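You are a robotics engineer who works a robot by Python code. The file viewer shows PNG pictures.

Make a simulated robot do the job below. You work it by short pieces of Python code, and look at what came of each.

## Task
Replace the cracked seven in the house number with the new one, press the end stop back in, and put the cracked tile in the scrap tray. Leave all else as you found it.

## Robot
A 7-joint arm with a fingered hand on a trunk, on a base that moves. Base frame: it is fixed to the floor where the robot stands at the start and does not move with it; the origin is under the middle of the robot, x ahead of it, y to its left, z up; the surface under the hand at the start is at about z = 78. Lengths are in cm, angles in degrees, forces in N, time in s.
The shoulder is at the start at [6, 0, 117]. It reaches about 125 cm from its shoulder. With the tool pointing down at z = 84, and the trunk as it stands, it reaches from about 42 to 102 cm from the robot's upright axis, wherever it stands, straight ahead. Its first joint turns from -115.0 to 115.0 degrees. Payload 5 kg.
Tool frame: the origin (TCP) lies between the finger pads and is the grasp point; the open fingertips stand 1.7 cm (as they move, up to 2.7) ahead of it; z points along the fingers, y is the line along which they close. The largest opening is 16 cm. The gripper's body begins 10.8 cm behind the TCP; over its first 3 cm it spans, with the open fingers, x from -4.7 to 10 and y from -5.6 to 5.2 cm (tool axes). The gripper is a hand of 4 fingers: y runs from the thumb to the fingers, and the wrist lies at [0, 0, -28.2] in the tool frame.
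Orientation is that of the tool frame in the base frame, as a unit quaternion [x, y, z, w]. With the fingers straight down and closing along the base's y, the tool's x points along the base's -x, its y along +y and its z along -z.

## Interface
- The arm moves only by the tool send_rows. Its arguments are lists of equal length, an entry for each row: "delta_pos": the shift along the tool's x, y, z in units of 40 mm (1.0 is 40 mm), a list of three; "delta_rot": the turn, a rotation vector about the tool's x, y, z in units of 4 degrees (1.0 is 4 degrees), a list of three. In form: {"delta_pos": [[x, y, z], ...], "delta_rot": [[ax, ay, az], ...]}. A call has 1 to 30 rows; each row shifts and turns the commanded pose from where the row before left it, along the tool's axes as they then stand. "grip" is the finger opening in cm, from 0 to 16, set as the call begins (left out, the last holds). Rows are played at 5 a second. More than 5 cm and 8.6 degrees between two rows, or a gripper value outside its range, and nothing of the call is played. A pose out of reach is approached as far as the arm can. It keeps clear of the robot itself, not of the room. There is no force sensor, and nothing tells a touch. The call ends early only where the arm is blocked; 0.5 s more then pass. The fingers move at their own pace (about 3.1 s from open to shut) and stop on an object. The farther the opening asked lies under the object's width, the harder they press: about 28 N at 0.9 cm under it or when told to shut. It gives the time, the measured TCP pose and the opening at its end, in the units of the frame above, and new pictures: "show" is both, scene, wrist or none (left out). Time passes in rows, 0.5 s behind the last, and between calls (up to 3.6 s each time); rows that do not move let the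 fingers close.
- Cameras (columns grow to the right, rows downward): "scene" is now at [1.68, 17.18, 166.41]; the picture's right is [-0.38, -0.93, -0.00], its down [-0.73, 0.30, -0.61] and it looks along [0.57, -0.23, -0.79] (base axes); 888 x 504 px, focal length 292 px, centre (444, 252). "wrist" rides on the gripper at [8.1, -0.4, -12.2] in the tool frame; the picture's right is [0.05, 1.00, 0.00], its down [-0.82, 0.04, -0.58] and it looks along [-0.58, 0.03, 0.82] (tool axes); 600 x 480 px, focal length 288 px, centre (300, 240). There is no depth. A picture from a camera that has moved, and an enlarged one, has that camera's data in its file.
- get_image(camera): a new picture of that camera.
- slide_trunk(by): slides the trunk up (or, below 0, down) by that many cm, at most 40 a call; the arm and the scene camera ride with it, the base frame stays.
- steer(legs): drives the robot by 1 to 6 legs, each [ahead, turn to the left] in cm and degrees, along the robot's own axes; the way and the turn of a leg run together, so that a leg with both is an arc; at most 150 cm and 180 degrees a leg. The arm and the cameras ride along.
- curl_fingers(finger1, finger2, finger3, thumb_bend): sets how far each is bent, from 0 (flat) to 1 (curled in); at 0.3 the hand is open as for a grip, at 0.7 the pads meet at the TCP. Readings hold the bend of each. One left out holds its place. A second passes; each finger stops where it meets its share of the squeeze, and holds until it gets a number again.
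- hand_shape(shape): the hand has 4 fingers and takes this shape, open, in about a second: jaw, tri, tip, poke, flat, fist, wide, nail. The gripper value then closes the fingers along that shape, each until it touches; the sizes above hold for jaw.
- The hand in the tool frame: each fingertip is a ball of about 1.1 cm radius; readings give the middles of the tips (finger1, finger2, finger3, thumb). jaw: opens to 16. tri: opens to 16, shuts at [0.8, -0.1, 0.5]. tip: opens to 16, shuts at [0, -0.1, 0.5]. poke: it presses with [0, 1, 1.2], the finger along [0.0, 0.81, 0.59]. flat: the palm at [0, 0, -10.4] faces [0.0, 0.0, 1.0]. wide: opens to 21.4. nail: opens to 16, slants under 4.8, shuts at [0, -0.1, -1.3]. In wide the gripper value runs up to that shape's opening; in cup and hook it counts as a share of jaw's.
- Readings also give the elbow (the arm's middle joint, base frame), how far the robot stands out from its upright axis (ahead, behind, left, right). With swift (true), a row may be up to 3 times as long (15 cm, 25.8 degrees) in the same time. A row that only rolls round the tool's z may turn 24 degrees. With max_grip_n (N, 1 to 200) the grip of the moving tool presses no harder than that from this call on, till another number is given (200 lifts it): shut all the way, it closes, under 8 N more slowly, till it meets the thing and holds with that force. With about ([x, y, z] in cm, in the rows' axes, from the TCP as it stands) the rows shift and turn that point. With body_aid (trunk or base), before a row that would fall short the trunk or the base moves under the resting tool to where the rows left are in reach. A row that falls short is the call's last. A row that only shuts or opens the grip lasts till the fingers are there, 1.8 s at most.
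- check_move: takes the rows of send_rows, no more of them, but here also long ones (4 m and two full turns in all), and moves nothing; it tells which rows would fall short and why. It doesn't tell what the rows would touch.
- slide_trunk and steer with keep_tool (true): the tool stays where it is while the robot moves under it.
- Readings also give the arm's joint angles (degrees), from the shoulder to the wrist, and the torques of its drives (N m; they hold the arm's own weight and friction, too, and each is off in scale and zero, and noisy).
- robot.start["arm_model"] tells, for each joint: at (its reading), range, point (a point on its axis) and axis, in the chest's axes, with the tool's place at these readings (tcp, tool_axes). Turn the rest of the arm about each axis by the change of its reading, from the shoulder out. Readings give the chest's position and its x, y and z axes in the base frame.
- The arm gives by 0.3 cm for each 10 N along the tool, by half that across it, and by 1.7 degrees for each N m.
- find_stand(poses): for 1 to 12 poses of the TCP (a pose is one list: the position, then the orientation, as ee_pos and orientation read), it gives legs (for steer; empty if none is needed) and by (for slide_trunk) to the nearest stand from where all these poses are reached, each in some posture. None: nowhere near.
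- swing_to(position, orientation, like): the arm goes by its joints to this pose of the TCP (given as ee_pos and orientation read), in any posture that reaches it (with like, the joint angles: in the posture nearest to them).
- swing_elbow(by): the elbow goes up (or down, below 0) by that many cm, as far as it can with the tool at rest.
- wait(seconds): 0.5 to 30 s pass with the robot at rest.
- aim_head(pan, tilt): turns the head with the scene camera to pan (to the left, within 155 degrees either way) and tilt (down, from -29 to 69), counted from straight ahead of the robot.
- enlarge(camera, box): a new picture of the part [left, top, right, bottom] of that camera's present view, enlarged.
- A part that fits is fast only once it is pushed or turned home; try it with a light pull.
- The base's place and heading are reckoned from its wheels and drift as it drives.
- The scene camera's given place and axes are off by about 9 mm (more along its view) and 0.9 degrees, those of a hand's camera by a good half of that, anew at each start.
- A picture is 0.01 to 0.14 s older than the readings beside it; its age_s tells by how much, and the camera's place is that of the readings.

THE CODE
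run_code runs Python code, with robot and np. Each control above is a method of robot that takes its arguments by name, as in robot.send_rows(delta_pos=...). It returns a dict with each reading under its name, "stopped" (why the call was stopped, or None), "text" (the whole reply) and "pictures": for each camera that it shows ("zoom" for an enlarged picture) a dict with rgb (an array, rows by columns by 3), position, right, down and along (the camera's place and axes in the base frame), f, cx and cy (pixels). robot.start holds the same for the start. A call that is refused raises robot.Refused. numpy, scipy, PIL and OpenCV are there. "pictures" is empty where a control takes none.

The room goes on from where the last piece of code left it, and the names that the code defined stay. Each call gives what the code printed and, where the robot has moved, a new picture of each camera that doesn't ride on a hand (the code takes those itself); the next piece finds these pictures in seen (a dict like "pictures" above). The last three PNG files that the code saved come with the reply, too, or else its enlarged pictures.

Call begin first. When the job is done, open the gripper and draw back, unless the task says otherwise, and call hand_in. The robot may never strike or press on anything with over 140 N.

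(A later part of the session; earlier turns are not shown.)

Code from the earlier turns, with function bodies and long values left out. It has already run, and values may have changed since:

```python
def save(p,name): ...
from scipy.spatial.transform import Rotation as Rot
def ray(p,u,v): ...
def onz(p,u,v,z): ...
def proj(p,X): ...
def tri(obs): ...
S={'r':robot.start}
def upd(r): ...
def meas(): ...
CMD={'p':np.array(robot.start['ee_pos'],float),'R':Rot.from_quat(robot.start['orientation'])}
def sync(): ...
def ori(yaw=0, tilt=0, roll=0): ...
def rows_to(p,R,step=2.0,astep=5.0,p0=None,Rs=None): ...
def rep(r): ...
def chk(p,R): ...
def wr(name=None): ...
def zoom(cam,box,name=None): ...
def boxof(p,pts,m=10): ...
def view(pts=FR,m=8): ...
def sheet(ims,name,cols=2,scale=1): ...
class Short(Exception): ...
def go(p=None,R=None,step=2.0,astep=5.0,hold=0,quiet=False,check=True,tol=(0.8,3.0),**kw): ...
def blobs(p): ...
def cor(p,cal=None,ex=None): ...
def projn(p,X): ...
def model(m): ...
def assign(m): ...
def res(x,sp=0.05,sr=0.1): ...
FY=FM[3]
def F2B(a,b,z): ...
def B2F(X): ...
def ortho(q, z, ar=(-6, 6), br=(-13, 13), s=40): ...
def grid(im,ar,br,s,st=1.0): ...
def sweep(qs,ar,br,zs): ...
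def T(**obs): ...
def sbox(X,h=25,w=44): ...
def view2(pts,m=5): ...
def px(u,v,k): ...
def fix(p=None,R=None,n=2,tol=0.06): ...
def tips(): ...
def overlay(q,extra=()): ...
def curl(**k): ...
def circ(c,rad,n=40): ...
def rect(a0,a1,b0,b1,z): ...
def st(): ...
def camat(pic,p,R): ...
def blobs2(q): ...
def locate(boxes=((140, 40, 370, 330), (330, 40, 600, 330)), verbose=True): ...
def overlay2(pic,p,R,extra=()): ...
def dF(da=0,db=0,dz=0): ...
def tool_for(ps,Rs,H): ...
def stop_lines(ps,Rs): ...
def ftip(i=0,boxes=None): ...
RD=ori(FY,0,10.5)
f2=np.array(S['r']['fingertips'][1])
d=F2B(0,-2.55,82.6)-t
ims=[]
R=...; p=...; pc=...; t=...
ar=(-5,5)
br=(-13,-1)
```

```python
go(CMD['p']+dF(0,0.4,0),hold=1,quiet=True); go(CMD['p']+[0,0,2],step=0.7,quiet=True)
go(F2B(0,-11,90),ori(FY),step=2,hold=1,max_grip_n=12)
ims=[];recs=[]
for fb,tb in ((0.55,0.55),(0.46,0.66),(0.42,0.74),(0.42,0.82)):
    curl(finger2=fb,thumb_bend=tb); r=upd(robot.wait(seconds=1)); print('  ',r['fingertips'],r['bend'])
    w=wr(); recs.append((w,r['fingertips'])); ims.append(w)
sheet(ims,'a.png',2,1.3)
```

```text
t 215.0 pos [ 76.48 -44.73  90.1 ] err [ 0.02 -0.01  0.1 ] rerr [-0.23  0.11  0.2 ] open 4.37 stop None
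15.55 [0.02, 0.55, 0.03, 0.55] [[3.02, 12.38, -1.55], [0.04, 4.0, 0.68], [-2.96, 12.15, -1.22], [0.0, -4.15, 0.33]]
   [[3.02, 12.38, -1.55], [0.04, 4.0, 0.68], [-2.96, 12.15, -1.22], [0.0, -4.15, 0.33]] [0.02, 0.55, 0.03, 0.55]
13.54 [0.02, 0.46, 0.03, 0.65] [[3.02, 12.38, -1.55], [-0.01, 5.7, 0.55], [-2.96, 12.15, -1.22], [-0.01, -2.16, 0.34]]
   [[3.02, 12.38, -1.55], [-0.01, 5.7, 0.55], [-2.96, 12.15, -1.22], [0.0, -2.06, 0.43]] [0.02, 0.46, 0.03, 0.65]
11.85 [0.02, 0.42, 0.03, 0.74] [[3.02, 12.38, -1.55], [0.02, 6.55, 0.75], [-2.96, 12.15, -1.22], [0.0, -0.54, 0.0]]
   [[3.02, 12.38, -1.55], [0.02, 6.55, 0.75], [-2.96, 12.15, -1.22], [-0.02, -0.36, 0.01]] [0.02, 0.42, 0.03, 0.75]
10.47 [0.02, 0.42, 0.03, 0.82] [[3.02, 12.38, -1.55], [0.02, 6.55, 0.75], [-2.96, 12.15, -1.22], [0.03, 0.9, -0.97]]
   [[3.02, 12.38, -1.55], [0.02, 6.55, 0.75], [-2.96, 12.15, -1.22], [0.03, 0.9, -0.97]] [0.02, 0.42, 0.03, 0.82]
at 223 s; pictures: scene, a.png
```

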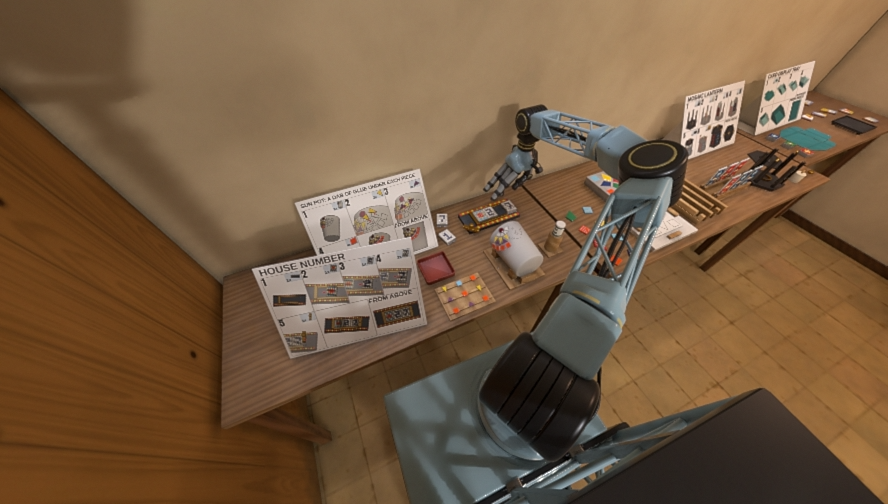

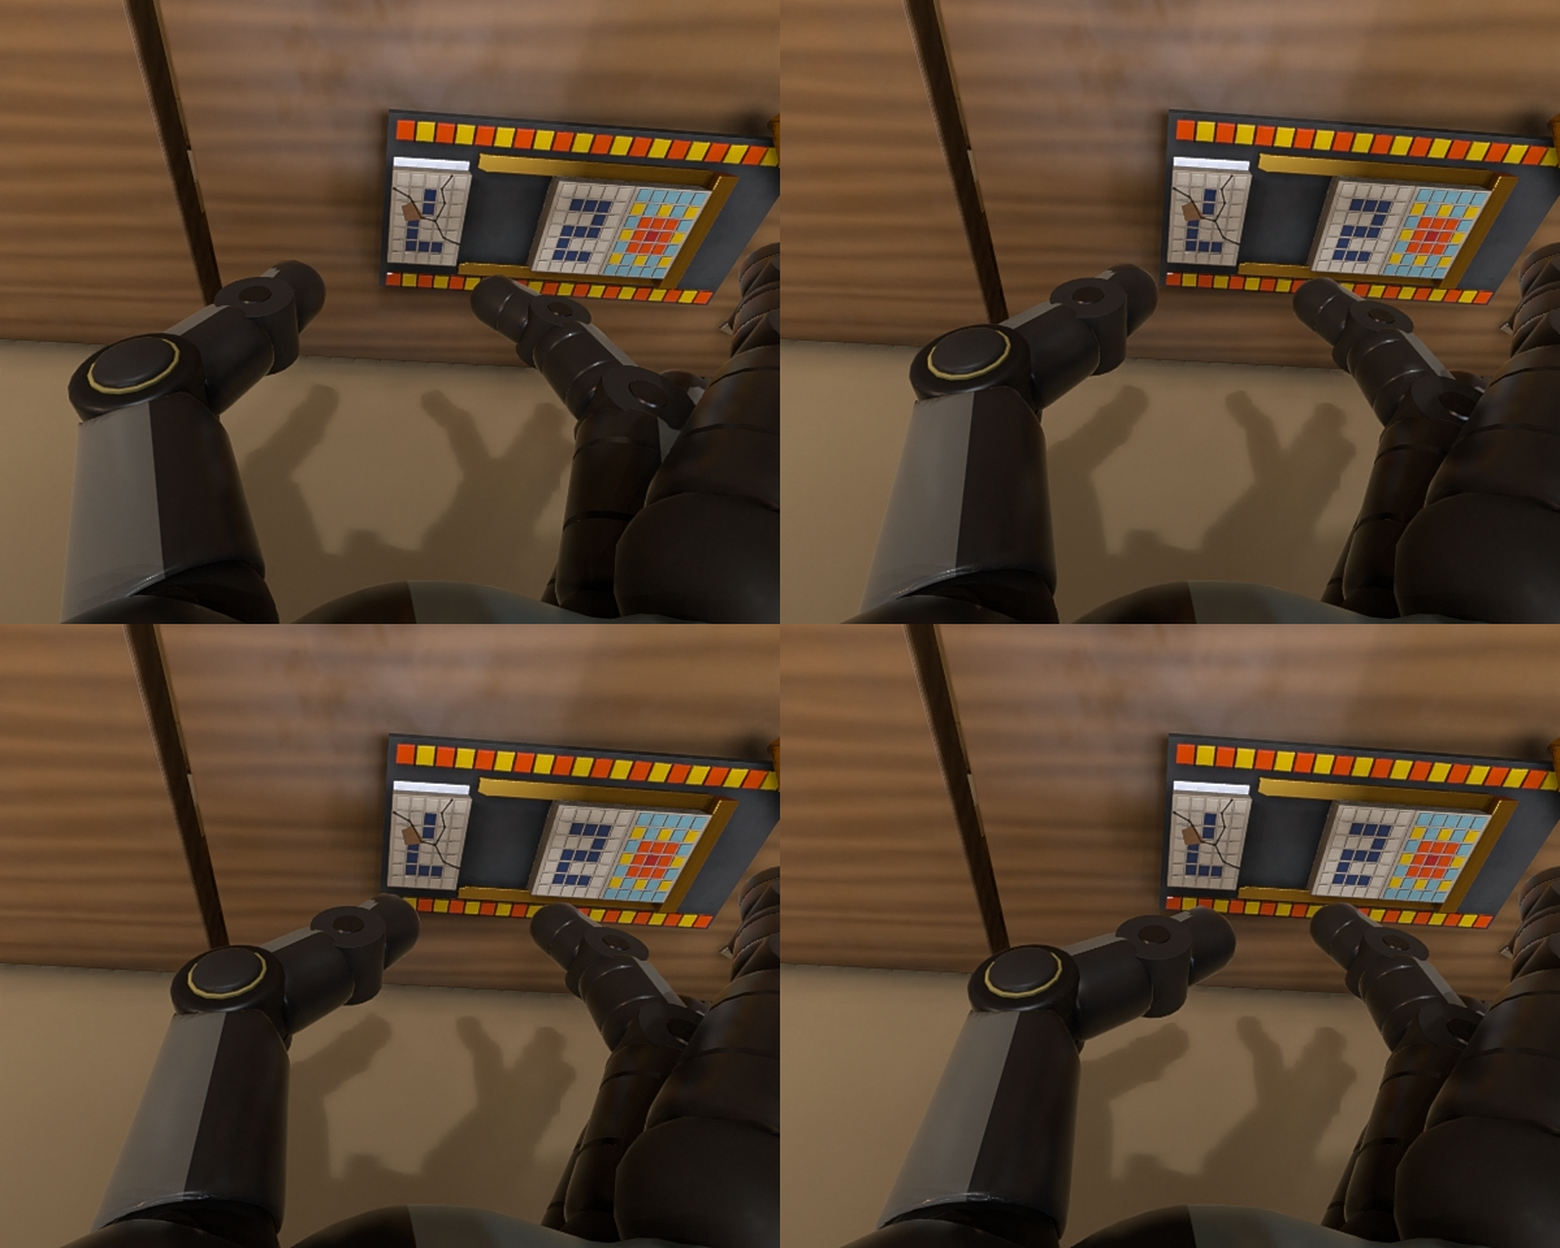

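```python
qt=camat(recs[0][0],np.zeros(3),Rot.identity())
def onx(u,v,x):
    o,d=ray(qt,u,v); return o+d*(x-o[0])/d[0]
pts={0:dict(fk=(648,392),fd=(561,311),tk=(135,360),td=(255,294)),1:dict(fk=(1460,404),fd=(1381,317),tk=(966,350),td=(1090,294)),2:dict(fk=(678,1028),fd=(618,944),tk=(227,970),td=(349,923)),3:dict(tk=(1021,971),td=(1154,935))}
for k,dct in pts.items():
    print(recs[k][1][1],recs[k][1][3])
    for n,(u,v) in dct.items():
        u=(u-780*(k%2))/1.3; v=(v-624*(k//2))/1.3
        print('  ',n,onx(u,v,{'fk':1.4,'fd':1.3,'tk':1.9,'td':1.55}[n]))
```

```text
[0.04, 4.0, 0.68] [0.0, -4.15, 0.33]
   fk [ 1.4   6.4  -5.55]
   fd [ 1.3   5.53 -1.71]
   tk [ 1.9  -6.65 -5.8 ]
   td [ 1.55 -4.94 -2.07]
[-0.01, 5.7, 0.55] [0.0, -2.06, 0.43]
   fk [ 1.4   7.03 -5.93]
   fd [ 1.3   6.85 -1.95]
   tk [ 1.9  -5.63 -5.36]
   td [ 1.55 -3.17 -1.89]
[0.02, 6.55, 0.75] [-0.02, -0.36, 0.01]
   fk [ 1.4   6.98 -5.93]
   fd [ 1.3   7.38 -2.08]
   tk [ 1.9  -4.7  -5.13]
   td [ 1.55 -1.85 -2.06]
[0.02, 6.55, 0.75] [0.03, 0.9, -0.97]
   tk [ 1.9  -4.33 -5.14]
   td [ 1.55 -0.99 -2.69]
at 223 s; pictures: none, as the robot has not moved
```

```python
for i in range(5): r=curl(finger1=1,finger3=1,finger2=0.42,thumb_bend=0.69)
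ft=np.array(r['fingertips'])
RG=ori(FY,0,2.0)
def padmid(ft): return np.array([0,(ft[1][1]-1.1+ft[3][1]+1.3)/2,(ft[1][2]+ft[3][2])/2])
print(padmid(ft))
go(F2B(0,-9.35,84)-RG.apply(padmid(ft)),RG,step=1.5,hold=2)
LB=((250,40,480,200),(400,40,600,200))
p,R=locate(boxes=LB); print([B2F(x) for x in R.apply(np.array(S['r']['fingertips']))+p])
sheet([overlay2(zoom('wrist',[230,90,530,330]),p,R),wr()],'a.png',2,1.4)
zoom('scene',sbox(F2B(0,-9,83),20,35),'b.png')
```

```text
10.6 [0.21, 0.42, 0.21, 0.69] [[3.0, 10.3, -0.02], [0.02, 6.55, 0.75], [-2.98, 10.11, 0.23], [-0.02, -1.52, 0.35]]
7.81 [0.38, 0.42, 0.37, 0.7] [[2.99, 7.42, 1.02], [0.02, 6.55, 0.75], [-3.04, 7.62, 1.23], [0.04, -1.46, 0.43]]
5.36 [0.51, 0.42, 0.48, 0.69] [[2.97, 4.63, 1.2], [0.02, 6.55, 0.75], [-3.03, 5.06, 1.49], [-0.05, -1.54, 0.4]]
3.04 [0.66, 0.42, 0.62, 0.69] [[3.0, 1.91, 0.82], [0.02, 6.55, 0.75], [-3.01, 2.38, 1.16], [-0.05, -1.54, 0.4]]
1.74 [0.78, 0.42, 0.75, 0.69] [[2.96, -0.88, -0.35], [0.02, 6.55, 0.75], [-3.07, -0.25, 0.23], [-0.05, -1.54, 0.4]]
[0.   2.6  0.57]
t 231.0 pos [ 76.6  -45.69  84.38] err [ 0.1  0.  -0.1] rerr [-0.05  0.07  0.2 ] open 2.53 stop None
locate n [8, 9] rms 0.96 vs meas [ 0.05 -0.29  0.04  0.05  0.   -0.13] vs cmd [ 0.15 -0.29 -0.06] [-0.01  0.07  0.06] F [  0.14 -12.27  84.42]
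[array([ -2.92, -14.66,  86.43]), array([ 0.11, -5.69, 83.9 ]), array([  3.18, -14.23,  85.51]), array([  0.19, -13.79,  83.97])]
at 231 s; pictures: scene, a.png, b.png
```

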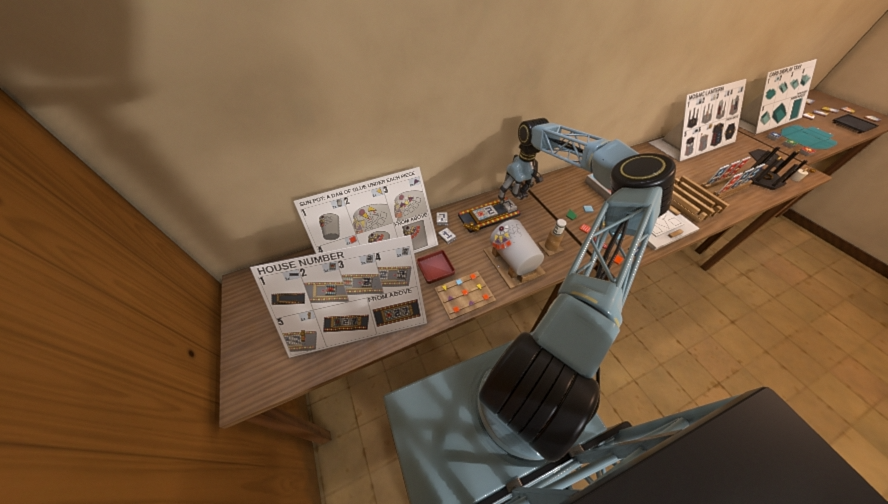

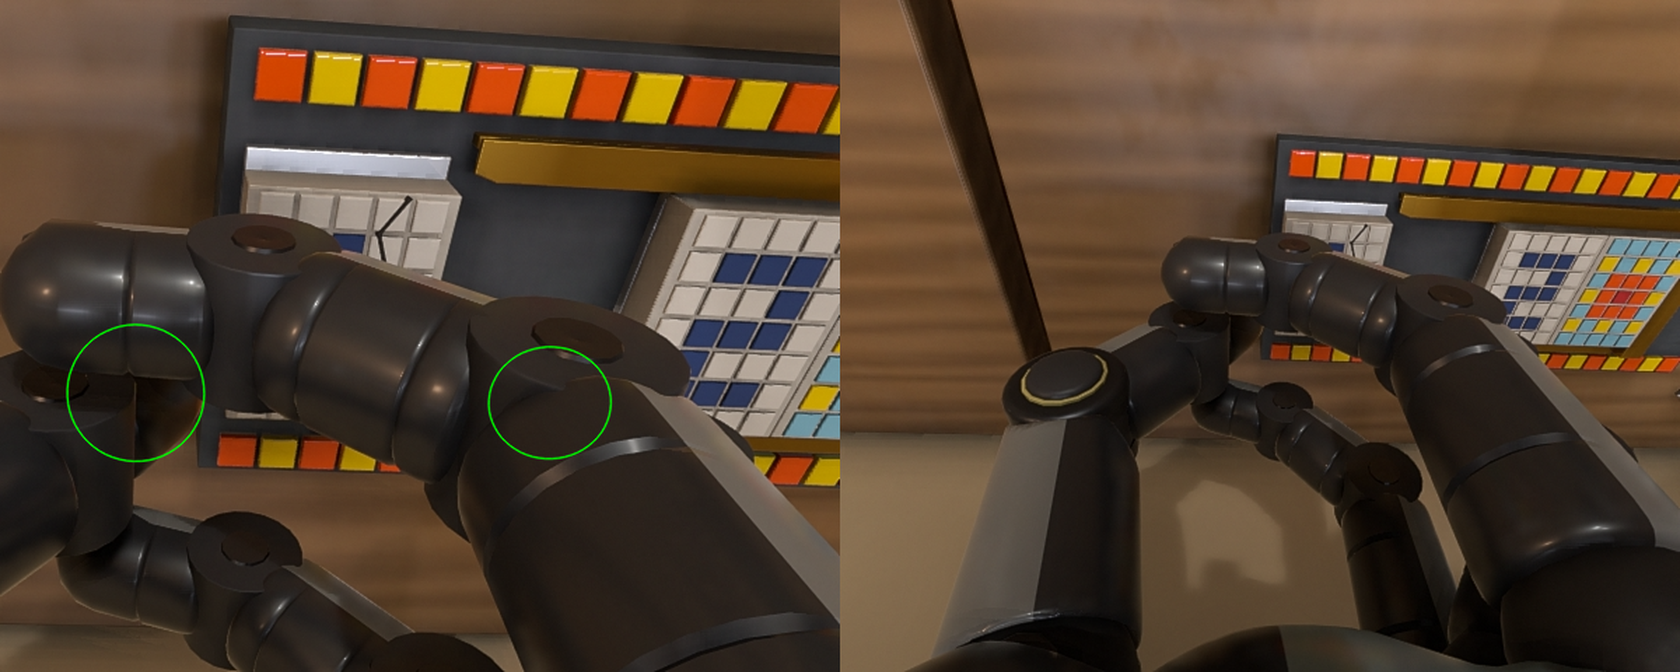

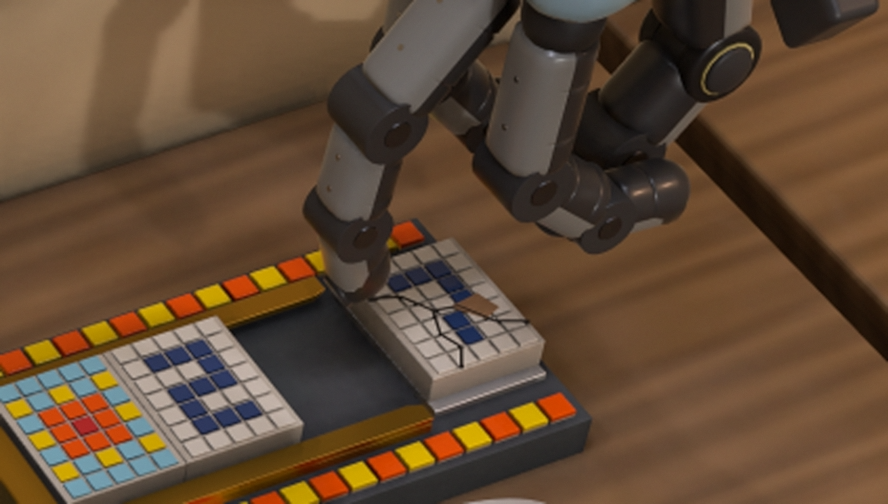

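```python
go(hold=1,max_grip_n=28,quiet=True)
for i in range(3): r=curl(finger1=1,finger3=1)
go(hold=1,max_grip_n=14,quiet=True)
r=upd(robot.wait(seconds=1)); print(r['fingertips'],r['bend'])
p,R=locate(boxes=LB); print([B2F(x) for x in R.apply(np.array(S['r']['fingertips']))+p])
wr('a.png')
zoom('scene',sbox(F2B(0,-9,83),20,35),'b.png')
```

```text
4.55 [1.0, 0.42, 0.97, 0.71] [[3.1, -2.52, -5.22], [0.02, 6.55, 0.75], [-2.93, -2.68, -4.44], [-0.06, -0.91, -0.14]]
4.38 [1.0, 0.42, 1.0, 0.7] [[3.1, -2.52, -5.22], [0.02, 6.55, 0.75], [-3.0, -2.49, -5.18], [-0.05, -0.48, -0.66]]
4.38 [1.0, 0.42, 1.0, 0.7] [[3.1, -2.52, -5.22], [0.02, 6.55, 0.75], [-3.0, -2.49, -5.18], [-0.05, -0.48, -0.66]]
[[3.1, -2.52, -5.22], [0.02, 6.55, 0.75], [-3.0, -2.49, -5.18], [0.08, -0.48, -0.79]] [1.0, 0.42, 1.0, 0.7]
locate n [8, 9] rms 0.94 vs meas [ 0.06 -0.27  0.05  0.06  0.   -0.12] vs cmd [ 0.16 -0.27 -0.06] [0.01 0.07 0.08] F [  0.15 -12.25  84.42]
[array([ -2.94, -14.96,  89.55]), array([ 0.12, -5.68, 83.9 ]), array([  3.16, -14.92,  89.51]), array([  0.07, -12.76,  85.19])]
at 237 s; pictures: scene, a.png, b.png
```

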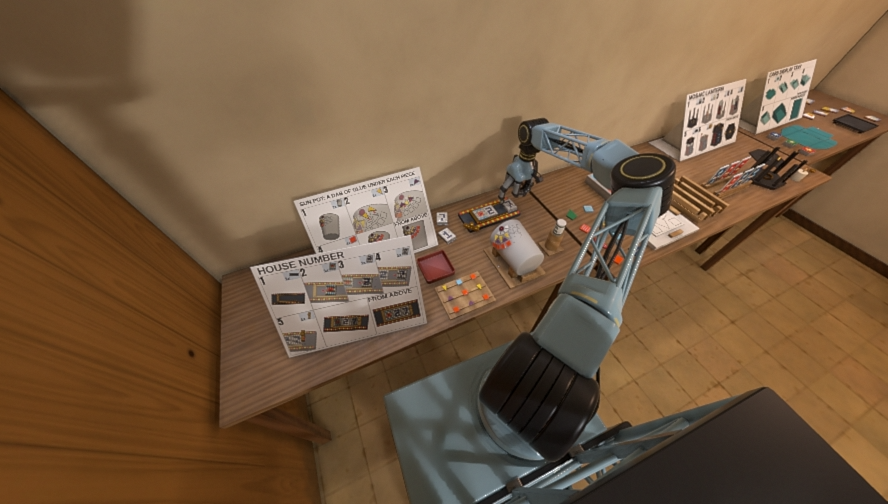

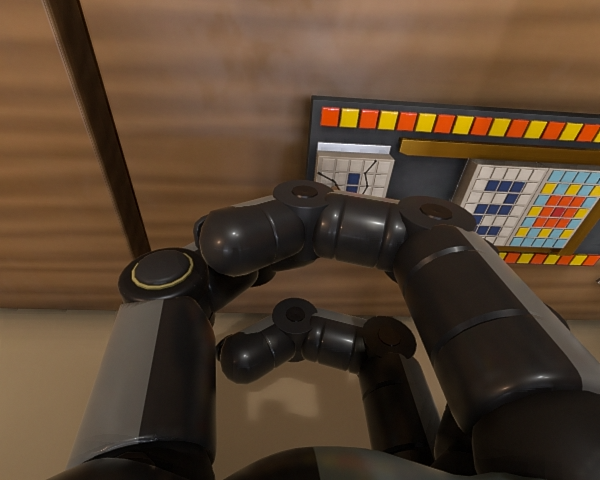

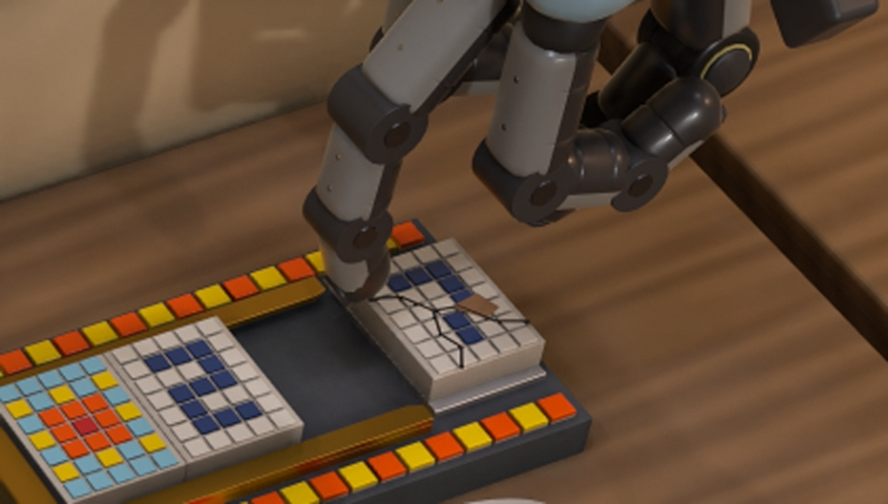

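```python
go(hold=1,max_grip_n=28,quiet=True)
for i in range(2): r=curl(finger1=0.9,finger3=0.9,thumb_bend=0.6)
for i in range(2): r=curl(thumb_bend=0.68,finger2=0.43)
r=upd(robot.wait(seconds=2)); print(r['fingertips'],r['bend'])
wr('a.png')
zoom('scene',sbox(F2B(0,-9,83),20,35),'b.png')
```

```text
2.56 [0.91, 0.42, 0.91, 0.61] [[2.98, -2.15, -3.15], [0.02, 6.55, 0.75], [-3.01, -2.2, -3.2], [0.0, -2.19, -0.5]]
2.63 [0.9, 0.42, 0.9, 0.61] [[3.03, -2.1, -3.15], [0.02, 6.55, 0.75], [-2.91, -2.05, -3.11], [-0.01, -2.3, -0.27]]
2.78 [0.9, 0.43, 0.9, 0.7] [[3.03, -2.1, -3.15], [-0.06, 6.52, 0.62], [-2.91, -2.05, -3.11], [0.04, -0.92, -0.43]]
2.66 [0.9, 0.43, 0.9, 0.69] [[3.03, -2.1, -3.15], [-0.06, 6.52, 0.62], [-2.91, -2.05, -3.11], [-0.03, -0.74, -0.68]]
[[3.03, -2.1, -3.15], [-0.06, 6.52, 0.62], [-2.91, -2.05, -3.11], [-0.03, -0.74, -0.68]] [0.9, 0.43, 0.9, 0.69]
at 244 s; pictures: scene, a.png, b.png
```

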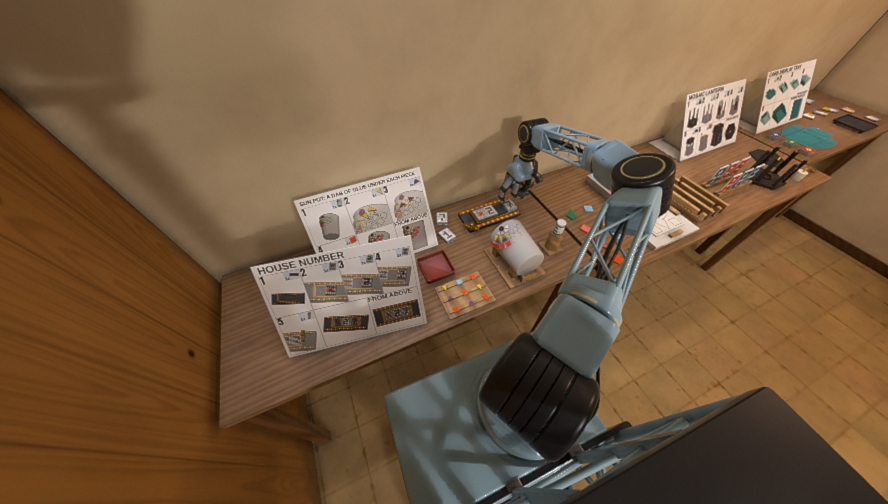

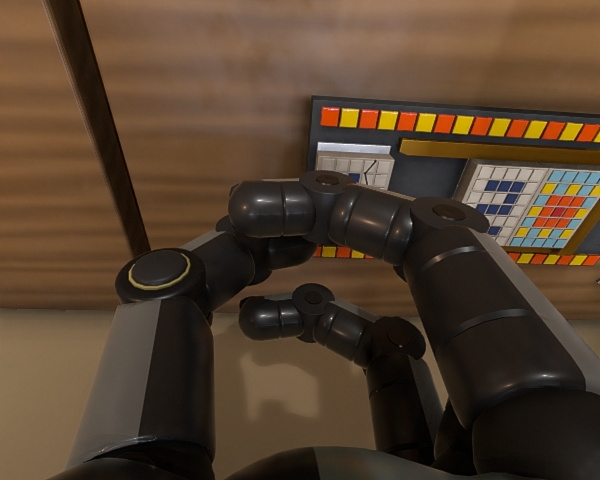

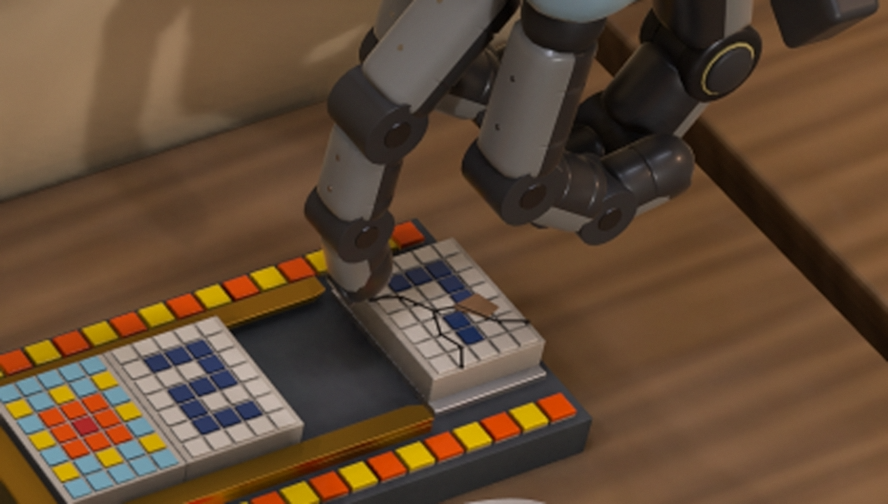

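```python
P_h=CMD['p'].copy()
go(CMD['p']+[0,0,4],step=1.5,quiet=True)
r=upd(robot.hand_shape(shape='tip')); r=upd(robot.wait(seconds=3)); print(r['fingertips'],r['bend'])
for i in range(4): r=curl(finger1=0.88,finger3=0.88,finger2=0.43,thumb_bend=0.3)
for i in range(3): r=curl(thumb_bend=0.68)
r=upd(robot.wait(seconds=2)); print(r['fingertips'],r['bend'])
wr('a.png')
```

```text
[[3.01, 12.36, -1.39], [0.0, 9.08, 0.59], [-2.95, 12.46, -1.51], [0.0, -9.26, 0.39]] [0.02, 0.3, 0.02, 0.3]
15.56 [0.37, 0.37, 0.36, 0.3] [[3.02, 7.48, 1.19], [-0.04, 7.6, 0.75], [-2.99, 7.66, 1.13], [0.0, -9.26, 0.39]]
10.34 [0.64, 0.43, 0.62, 0.3] [[3.07, 2.07, 0.99], [-0.01, 6.43, 0.62], [-2.95, 2.32, 1.32], [-0.03, -9.42, 0.41]]
7.33 [0.81, 0.43, 0.78, 0.28] [[2.98, -1.29, -1.0], [-0.01, 6.43, 0.62], [-3.0, -0.85, -0.52], [0.0, -9.49, 0.43]]
7.14 [0.88, 0.43, 0.86, 0.28] [[2.97, -1.94, -2.6], [-0.01, 6.43, 0.62], [-2.95, -1.85, -2.3], [0.0, -9.49, 0.43]]
3.54 [0.88, 0.43, 0.88, 0.68] [[2.97, -1.94, -2.6], [-0.01, 6.43, 0.62], [-3.01, -1.91, -2.72], [-0.02, -3.27, 1.2]]
2.83 [0.88, 0.43, 0.88, 0.68] [[2.97, -1.94, -2.6], [-0.01, 6.43, 0.62], [-3.01, -1.91, -2.72], [0.01, -1.68, 0.47]]
2.83 [0.88, 0.43, 0.88, 0.68] [[2.97, -1.94, -2.6], [-0.01, 6.43, 0.62], [-3.01, -1.91, -2.72], [-0.02, -1.68, 0.36]]
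[[2.97, -1.94, -2.6], [-0.01, 6.43, 0.62], [-3.01, -1.91, -2.72], [-0.02, -1.68, 0.36]] [0.88, 0.43, 0.88, 0.68]
at 259 s; pictures: scene, a.png
```

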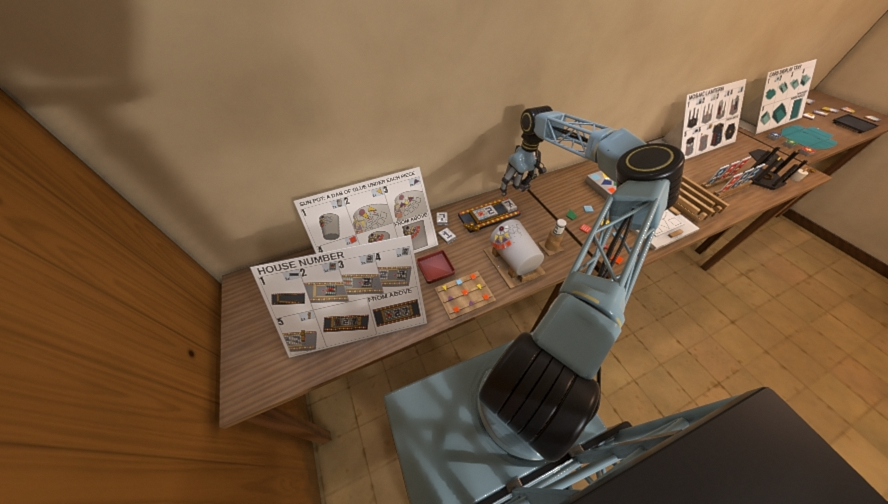

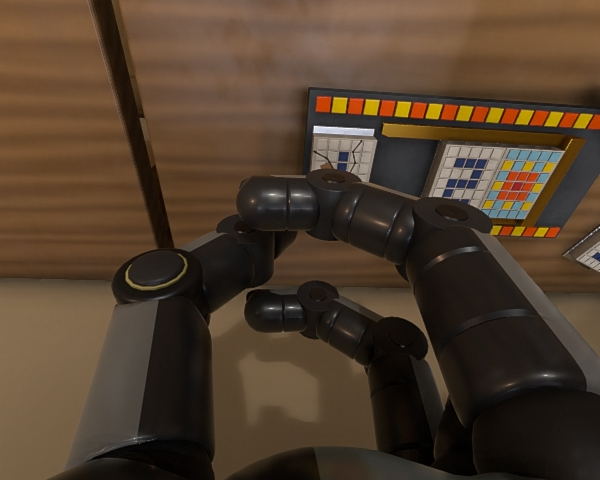

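```python
ft=np.array(S['r']['fingertips'])
def tipsF(p,R): return [B2F(x) for x in R.apply(np.array(S['r']['fingertips']))+p]
go(F2B(0,-13.45,83)-RG.apply(ft[3])+dF(-0.13,0.25,0),RG,step=1.5,hold=2,quiet=True)
p,R=locate(boxes=LB); print(tipsF(p,R))
t=R.apply(ft[3])+p; d=F2B(0,-13.45,81.2)-t
go(CMD['p']+[d[0],d[1],0],quiet=True); go(CMD['p']+[0,0,d[2]],step=0.6,hold=2,quiet=True)
p,R=locate(boxes=LB); print(tipsF(p,R))
for dz in (-0.25,-0.15):
    go(CMD['p']+[0,0,dz],hold=1,quiet=True); p,R=locate(boxes=LB); print(tipsF(p,R)[1::2],S['r']['joint torques'])
zoom('wrist',[230,90,530,330],'a.png')
zoom('scene',sbox(F2B(0,-9,81),17,30),'b.png')
```

```text
locate n [8, 9] rms 1.06 vs meas [-0.07 -0.08 -0.08  0.01 -0.   -0.16] vs cmd [ 0.07 -0.23 -0.  ] [-0.05  0.19  0.04] F [ -0.09 -11.76  83.42]
[array([ -3.05, -13.79,  85.96]), array([-0.09, -5.31, 83.02]), array([  2.93, -13.76,  86.06]), array([ -0.07, -13.43,  83.  ])]
locate n [7, 9] rms 1.26 vs meas [ 0.06 -0.16 -0.08  0.05 -0.   -0.15] vs cmd [ 0.02 -0.16  0.06] [-0.01  0.18  0.04] F [ -0.06 -11.71  81.68]
[array([ -3.02, -13.74,  84.22]), array([-0.06, -5.26, 81.29]), array([  2.96, -13.71,  84.32]), array([ -0.04, -13.38,  81.26])]
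locate n [7, 8] rms 1.01 vs meas [ 0.12 -0.09 -0.   -0.   -0.   -0.17] vs cmd [ 0.09 -0.21  0.06] [-0.06  0.18  0.03] F [  0.   -11.77  81.43]
[array([ 0.01, -5.32, 81.02]), array([  0.02, -13.43,  81.01])] [0.2, -45.39, 15.36, -6.82, 0.21, 0.15, 0.03]
locate n [7, 8] rms 1.06 vs meas [ 0.03 -0.24 -0.08 -0.01 -0.   -0.15] vs cmd [ 0.11 -0.12  0.06] [-0.07  0.18  0.05] F [  0.03 -11.68  81.28]
[array([ 0.03, -5.24, 80.88]), array([  0.05, -13.35,  80.86])] [-0.51, -44.45, 14.01, -6.76, 0.2, -0.06, 0.07]
at 263 s; pictures: scene, a.png, b.png
```

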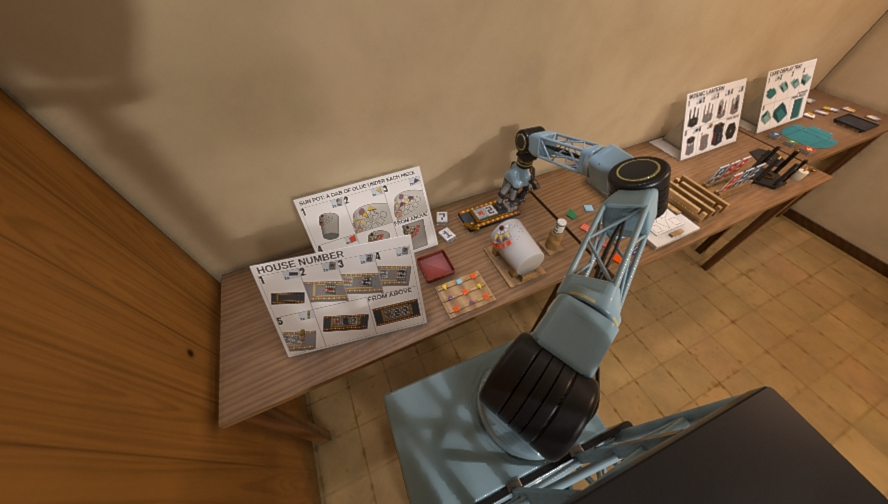

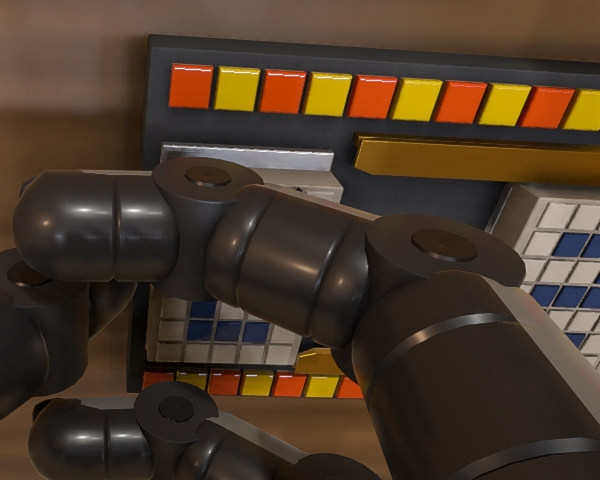

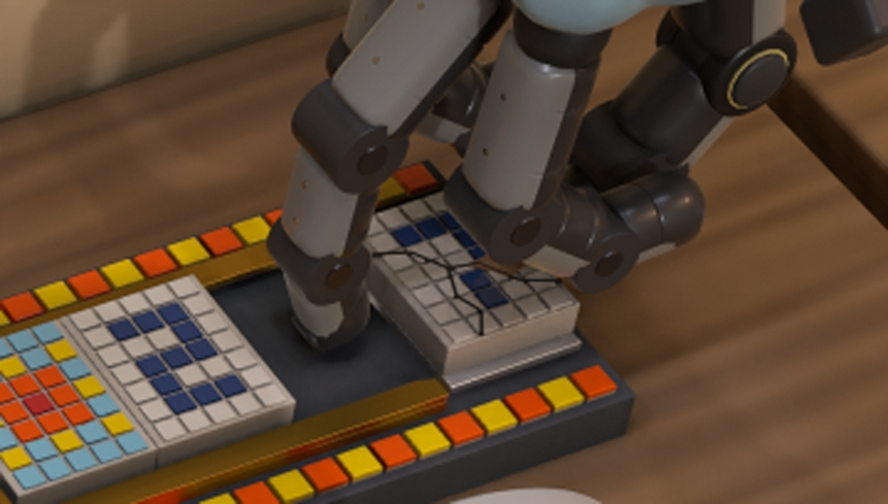

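```python
go(CMD['p']+[0,0,-0.17],hold=1,quiet=True,max_grip_n=15); p,R=locate(boxes=LB); print(tipsF(p,R)[1::2],S['r']['joint torques'])
ims=[zoom('wrist',[230,90,530,330])]
curl(finger2=0.6,thumb_bend=0.78); r=upd(robot.wait(seconds=1.5)); print(r['fingertips'],r['bend'])
p,R=locate(boxes=LB); print(tipsF(p,R)[1::2],S['r']['joint torques'])
ims.append(zoom('wrist',[230,90,530,330]))
go(CMD['p']+[0,0,0.8],step=0.2,hold=1,quiet=True); print(S['r']['fingertips'])
ims.append(zoom('wrist',[230,90,530,330]))
sheet(ims,'a.png',2,1.3)
zoom('scene',sbox(F2B(0,-9,81),17,30),'b.png')
```

```text
locate n [7, 8] rms 1.29 vs meas [-0.05 -0.33  0.04 -0.01  0.   -0.2 ] vs cmd [ 0.11 -0.24  0.08] [-0.07  0.19  0.  ] F [  0.02 -11.8   81.13]
[array([ 0.03, -5.35, 80.73]), array([  0.04, -13.46,  80.71])] [-0.14, -42.88, 15.88, -6.97, 0.17, 0.0, 0.2]
2.93 [0.88, 0.43, 0.88, 0.77] [[2.97, -1.94, -2.6], [-0.01, 6.43, 0.62], [-3.01, -1.91, -2.72], [0.0, 0.44, -0.43]]
[[2.97, -1.94, -2.6], [-0.07, 6.42, 0.65], [-3.01, -1.91, -2.72], [-0.05, 0.29, -0.19]] [0.88, 0.43, 0.88, 0.75]
locate n [7, 8] rms 1.23 vs meas [-0.02 -0.29  0.04  0.02  0.   -0.28] vs cmd [ 0.11 -0.19  0.1 ] [0.08 0.07 0.03] F [  0.02 -11.75  81.15]
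[array([ 0.09, -5.31, 80.73]), array([  0.07, -11.47,  81.35])] [-1.13, -44.46, 14.95, -5.52, 0.2, -0.12, 0.07]
[[2.97, -1.94, -2.6], [-0.03, 5.98, 0.71], [-3.01, -1.91, -2.72], [0.08, 0.08, -0.52]]
at 268 s; pictures: scene, a.png, b.png
```

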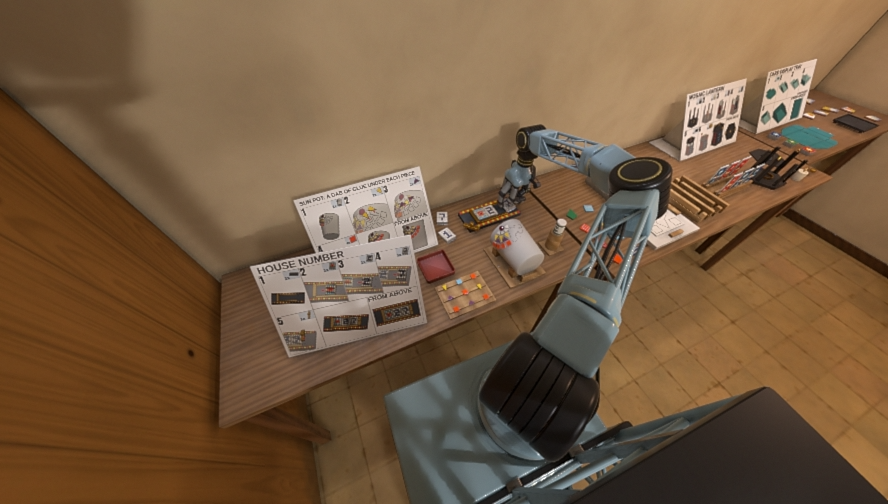

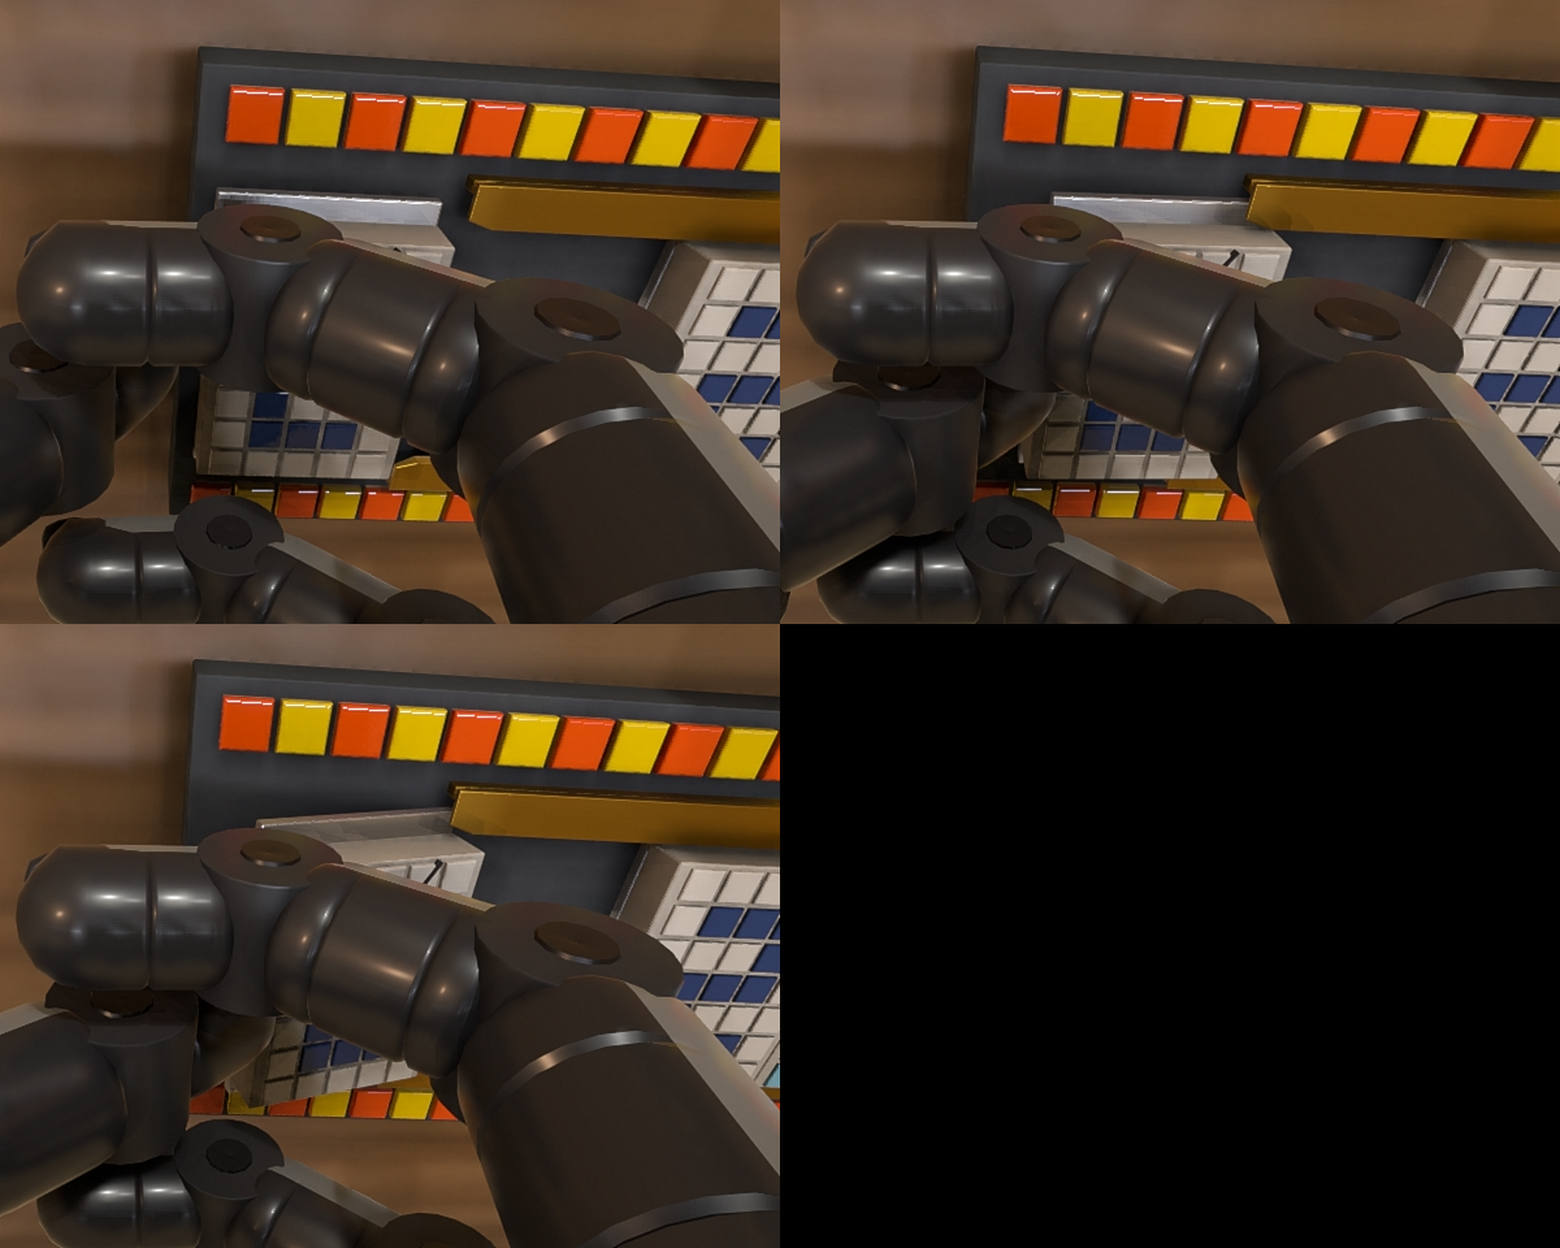

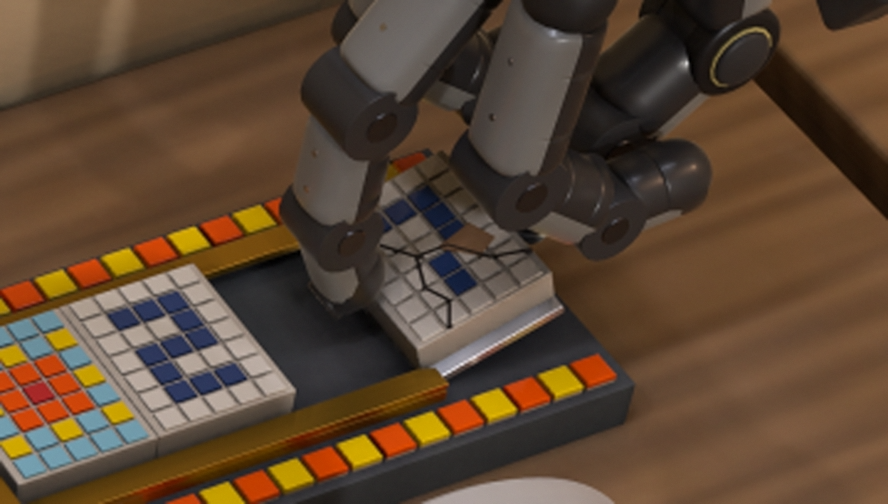

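```python
go(CMD['p']+[0,0,-0.7],step=0.2,hold=1,quiet=True); print(S['r']['fingertips'])
ims=[zoom('wrist',[230,90,530,330])]
go(CMD['p']+dF(0,-0.9,0),step=0.2,hold=1,quiet=True); print(S['r']['fingertips'])
ims.append(zoom('wrist',[230,90,530,330]))
p,R=locate(boxes=LB); print(tipsF(p,R)[1::2],S['r']['joint torques'])
sheet(ims,'a.png',2,1.3)
zoom('scene',sbox(F2B(0,-9,81),17,30),'b.png')
```

```text
[[2.97, -1.94, -2.6], [-0.03, 5.98, 0.71], [-3.01, -1.91, -2.72], [0.0, -0.21, -0.33]]
[[2.97, -1.94, -2.6], [-0.03, 5.98, 0.71], [-3.01, -1.91, -2.72], [0.0, -0.21, -0.33]]
locate n [6, 8] rms 1.11 vs meas [ 0.02 -0.08 -0.04  0.07  0.   -0.08] vs cmd [ 0.05 -0.12  0.11] [0.13 0.19 0.12] F [ -0.03 -12.58  81.26]
[array([-0.01, -6.58, 80.78]), array([ -0.03, -12.8 ,  81.59])] [-1.65, -43.49, 14.86, -7.47, -0.07, 0.06, 0.18]
at 271 s; pictures: scene, a.png, b.png
```

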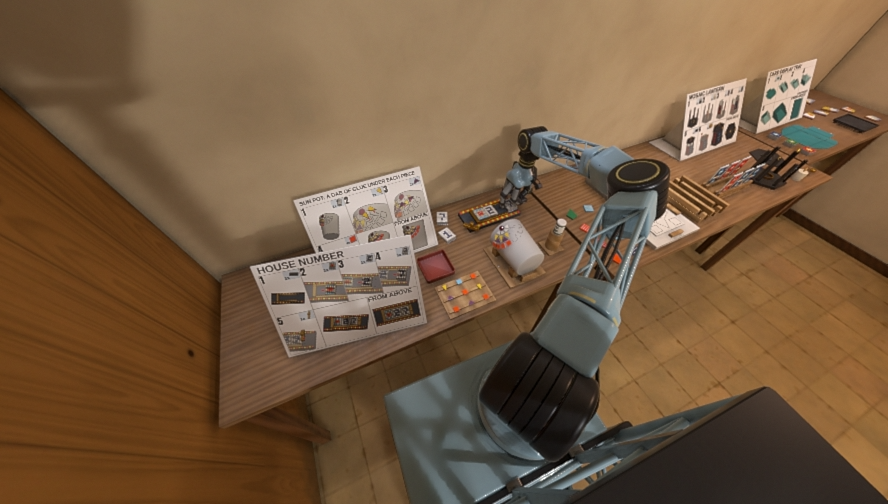

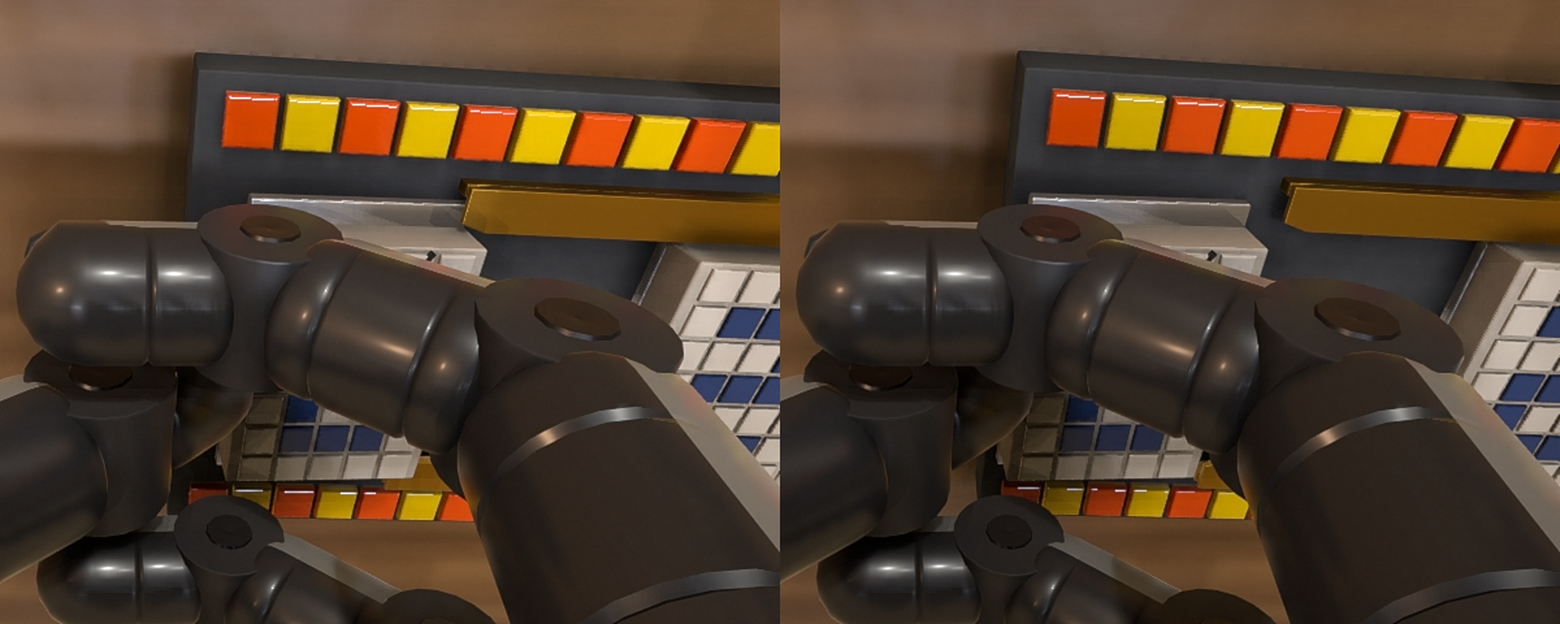

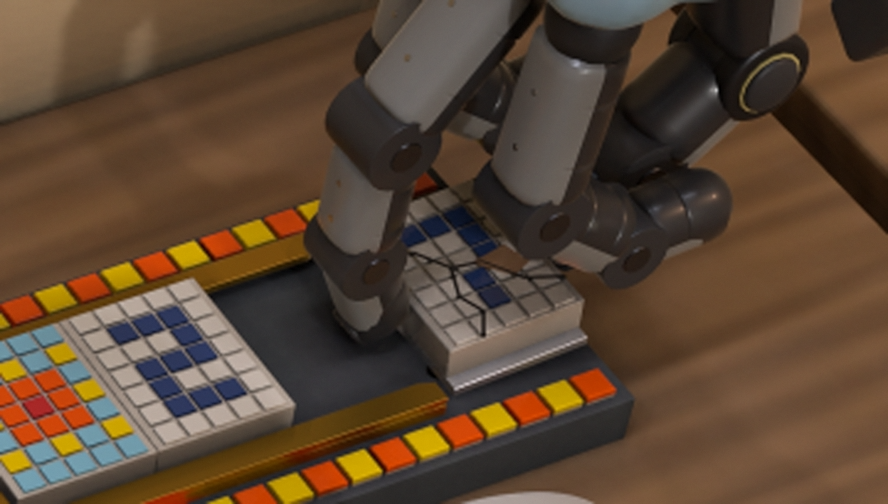

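```python
curl(thumb_bend=0.62,finger2=0.42); curl(thumb_bend=0.62,finger2=0.42)
go(CMD['p']+[0,0,2.5],step=0.8,quiet=True)
curl(thumb_bend=0.68); r=upd(robot.wait(seconds=1.5)); print(r['fingertips'])
p,R=locate(boxes=LB); print(tipsF(p,R)[1::2])
pc=zoom('wrist',[230,90,530,330]); ar=(-5,5);br=(-14,-2)
sheet([pc,grid(ortho(camat(pc,p,R),80.8,ar,br,50),ar,br,50)],'a.png',2,1.3)
```

```text
2.82 [0.88, 0.42, 0.88, 0.62] [[2.97, -1.94, -2.6], [-0.03, 6.7, 0.64], [-3.01, -1.91, -2.72], [0.0, -2.74, 0.36]]
2.89 [0.88, 0.42, 0.88, 0.62] [[2.97, -1.94, -2.6], [-0.03, 6.7, 0.64], [-3.01, -1.91, -2.72], [0.05, -2.86, 0.39]]
2.81 [0.88, 0.42, 0.88, 0.68] [[2.97, -1.94, -2.6], [-0.03, 6.7, 0.64], [-3.01, -1.91, -2.72], [-0.02, -1.73, 0.4]]
[[2.97, -1.94, -2.6], [-0.03, 6.7, 0.64], [-3.01, -1.91, -2.72], [-0.02, -1.73, 0.4]]
locate n [7, 10] rms 1.08 vs meas [-0.03 -0.22 -0.09  0.03 -0.   -0.17] vs cmd [ 0.12 -0.19  0.05] [-0.14  0.18  0.03] F [  0.03 -12.65  83.7 ]
[array([ 0.06, -5.94, 83.28]), array([  0.05, -14.37,  83.24])]
at 276 s; pictures: scene, a.png
```

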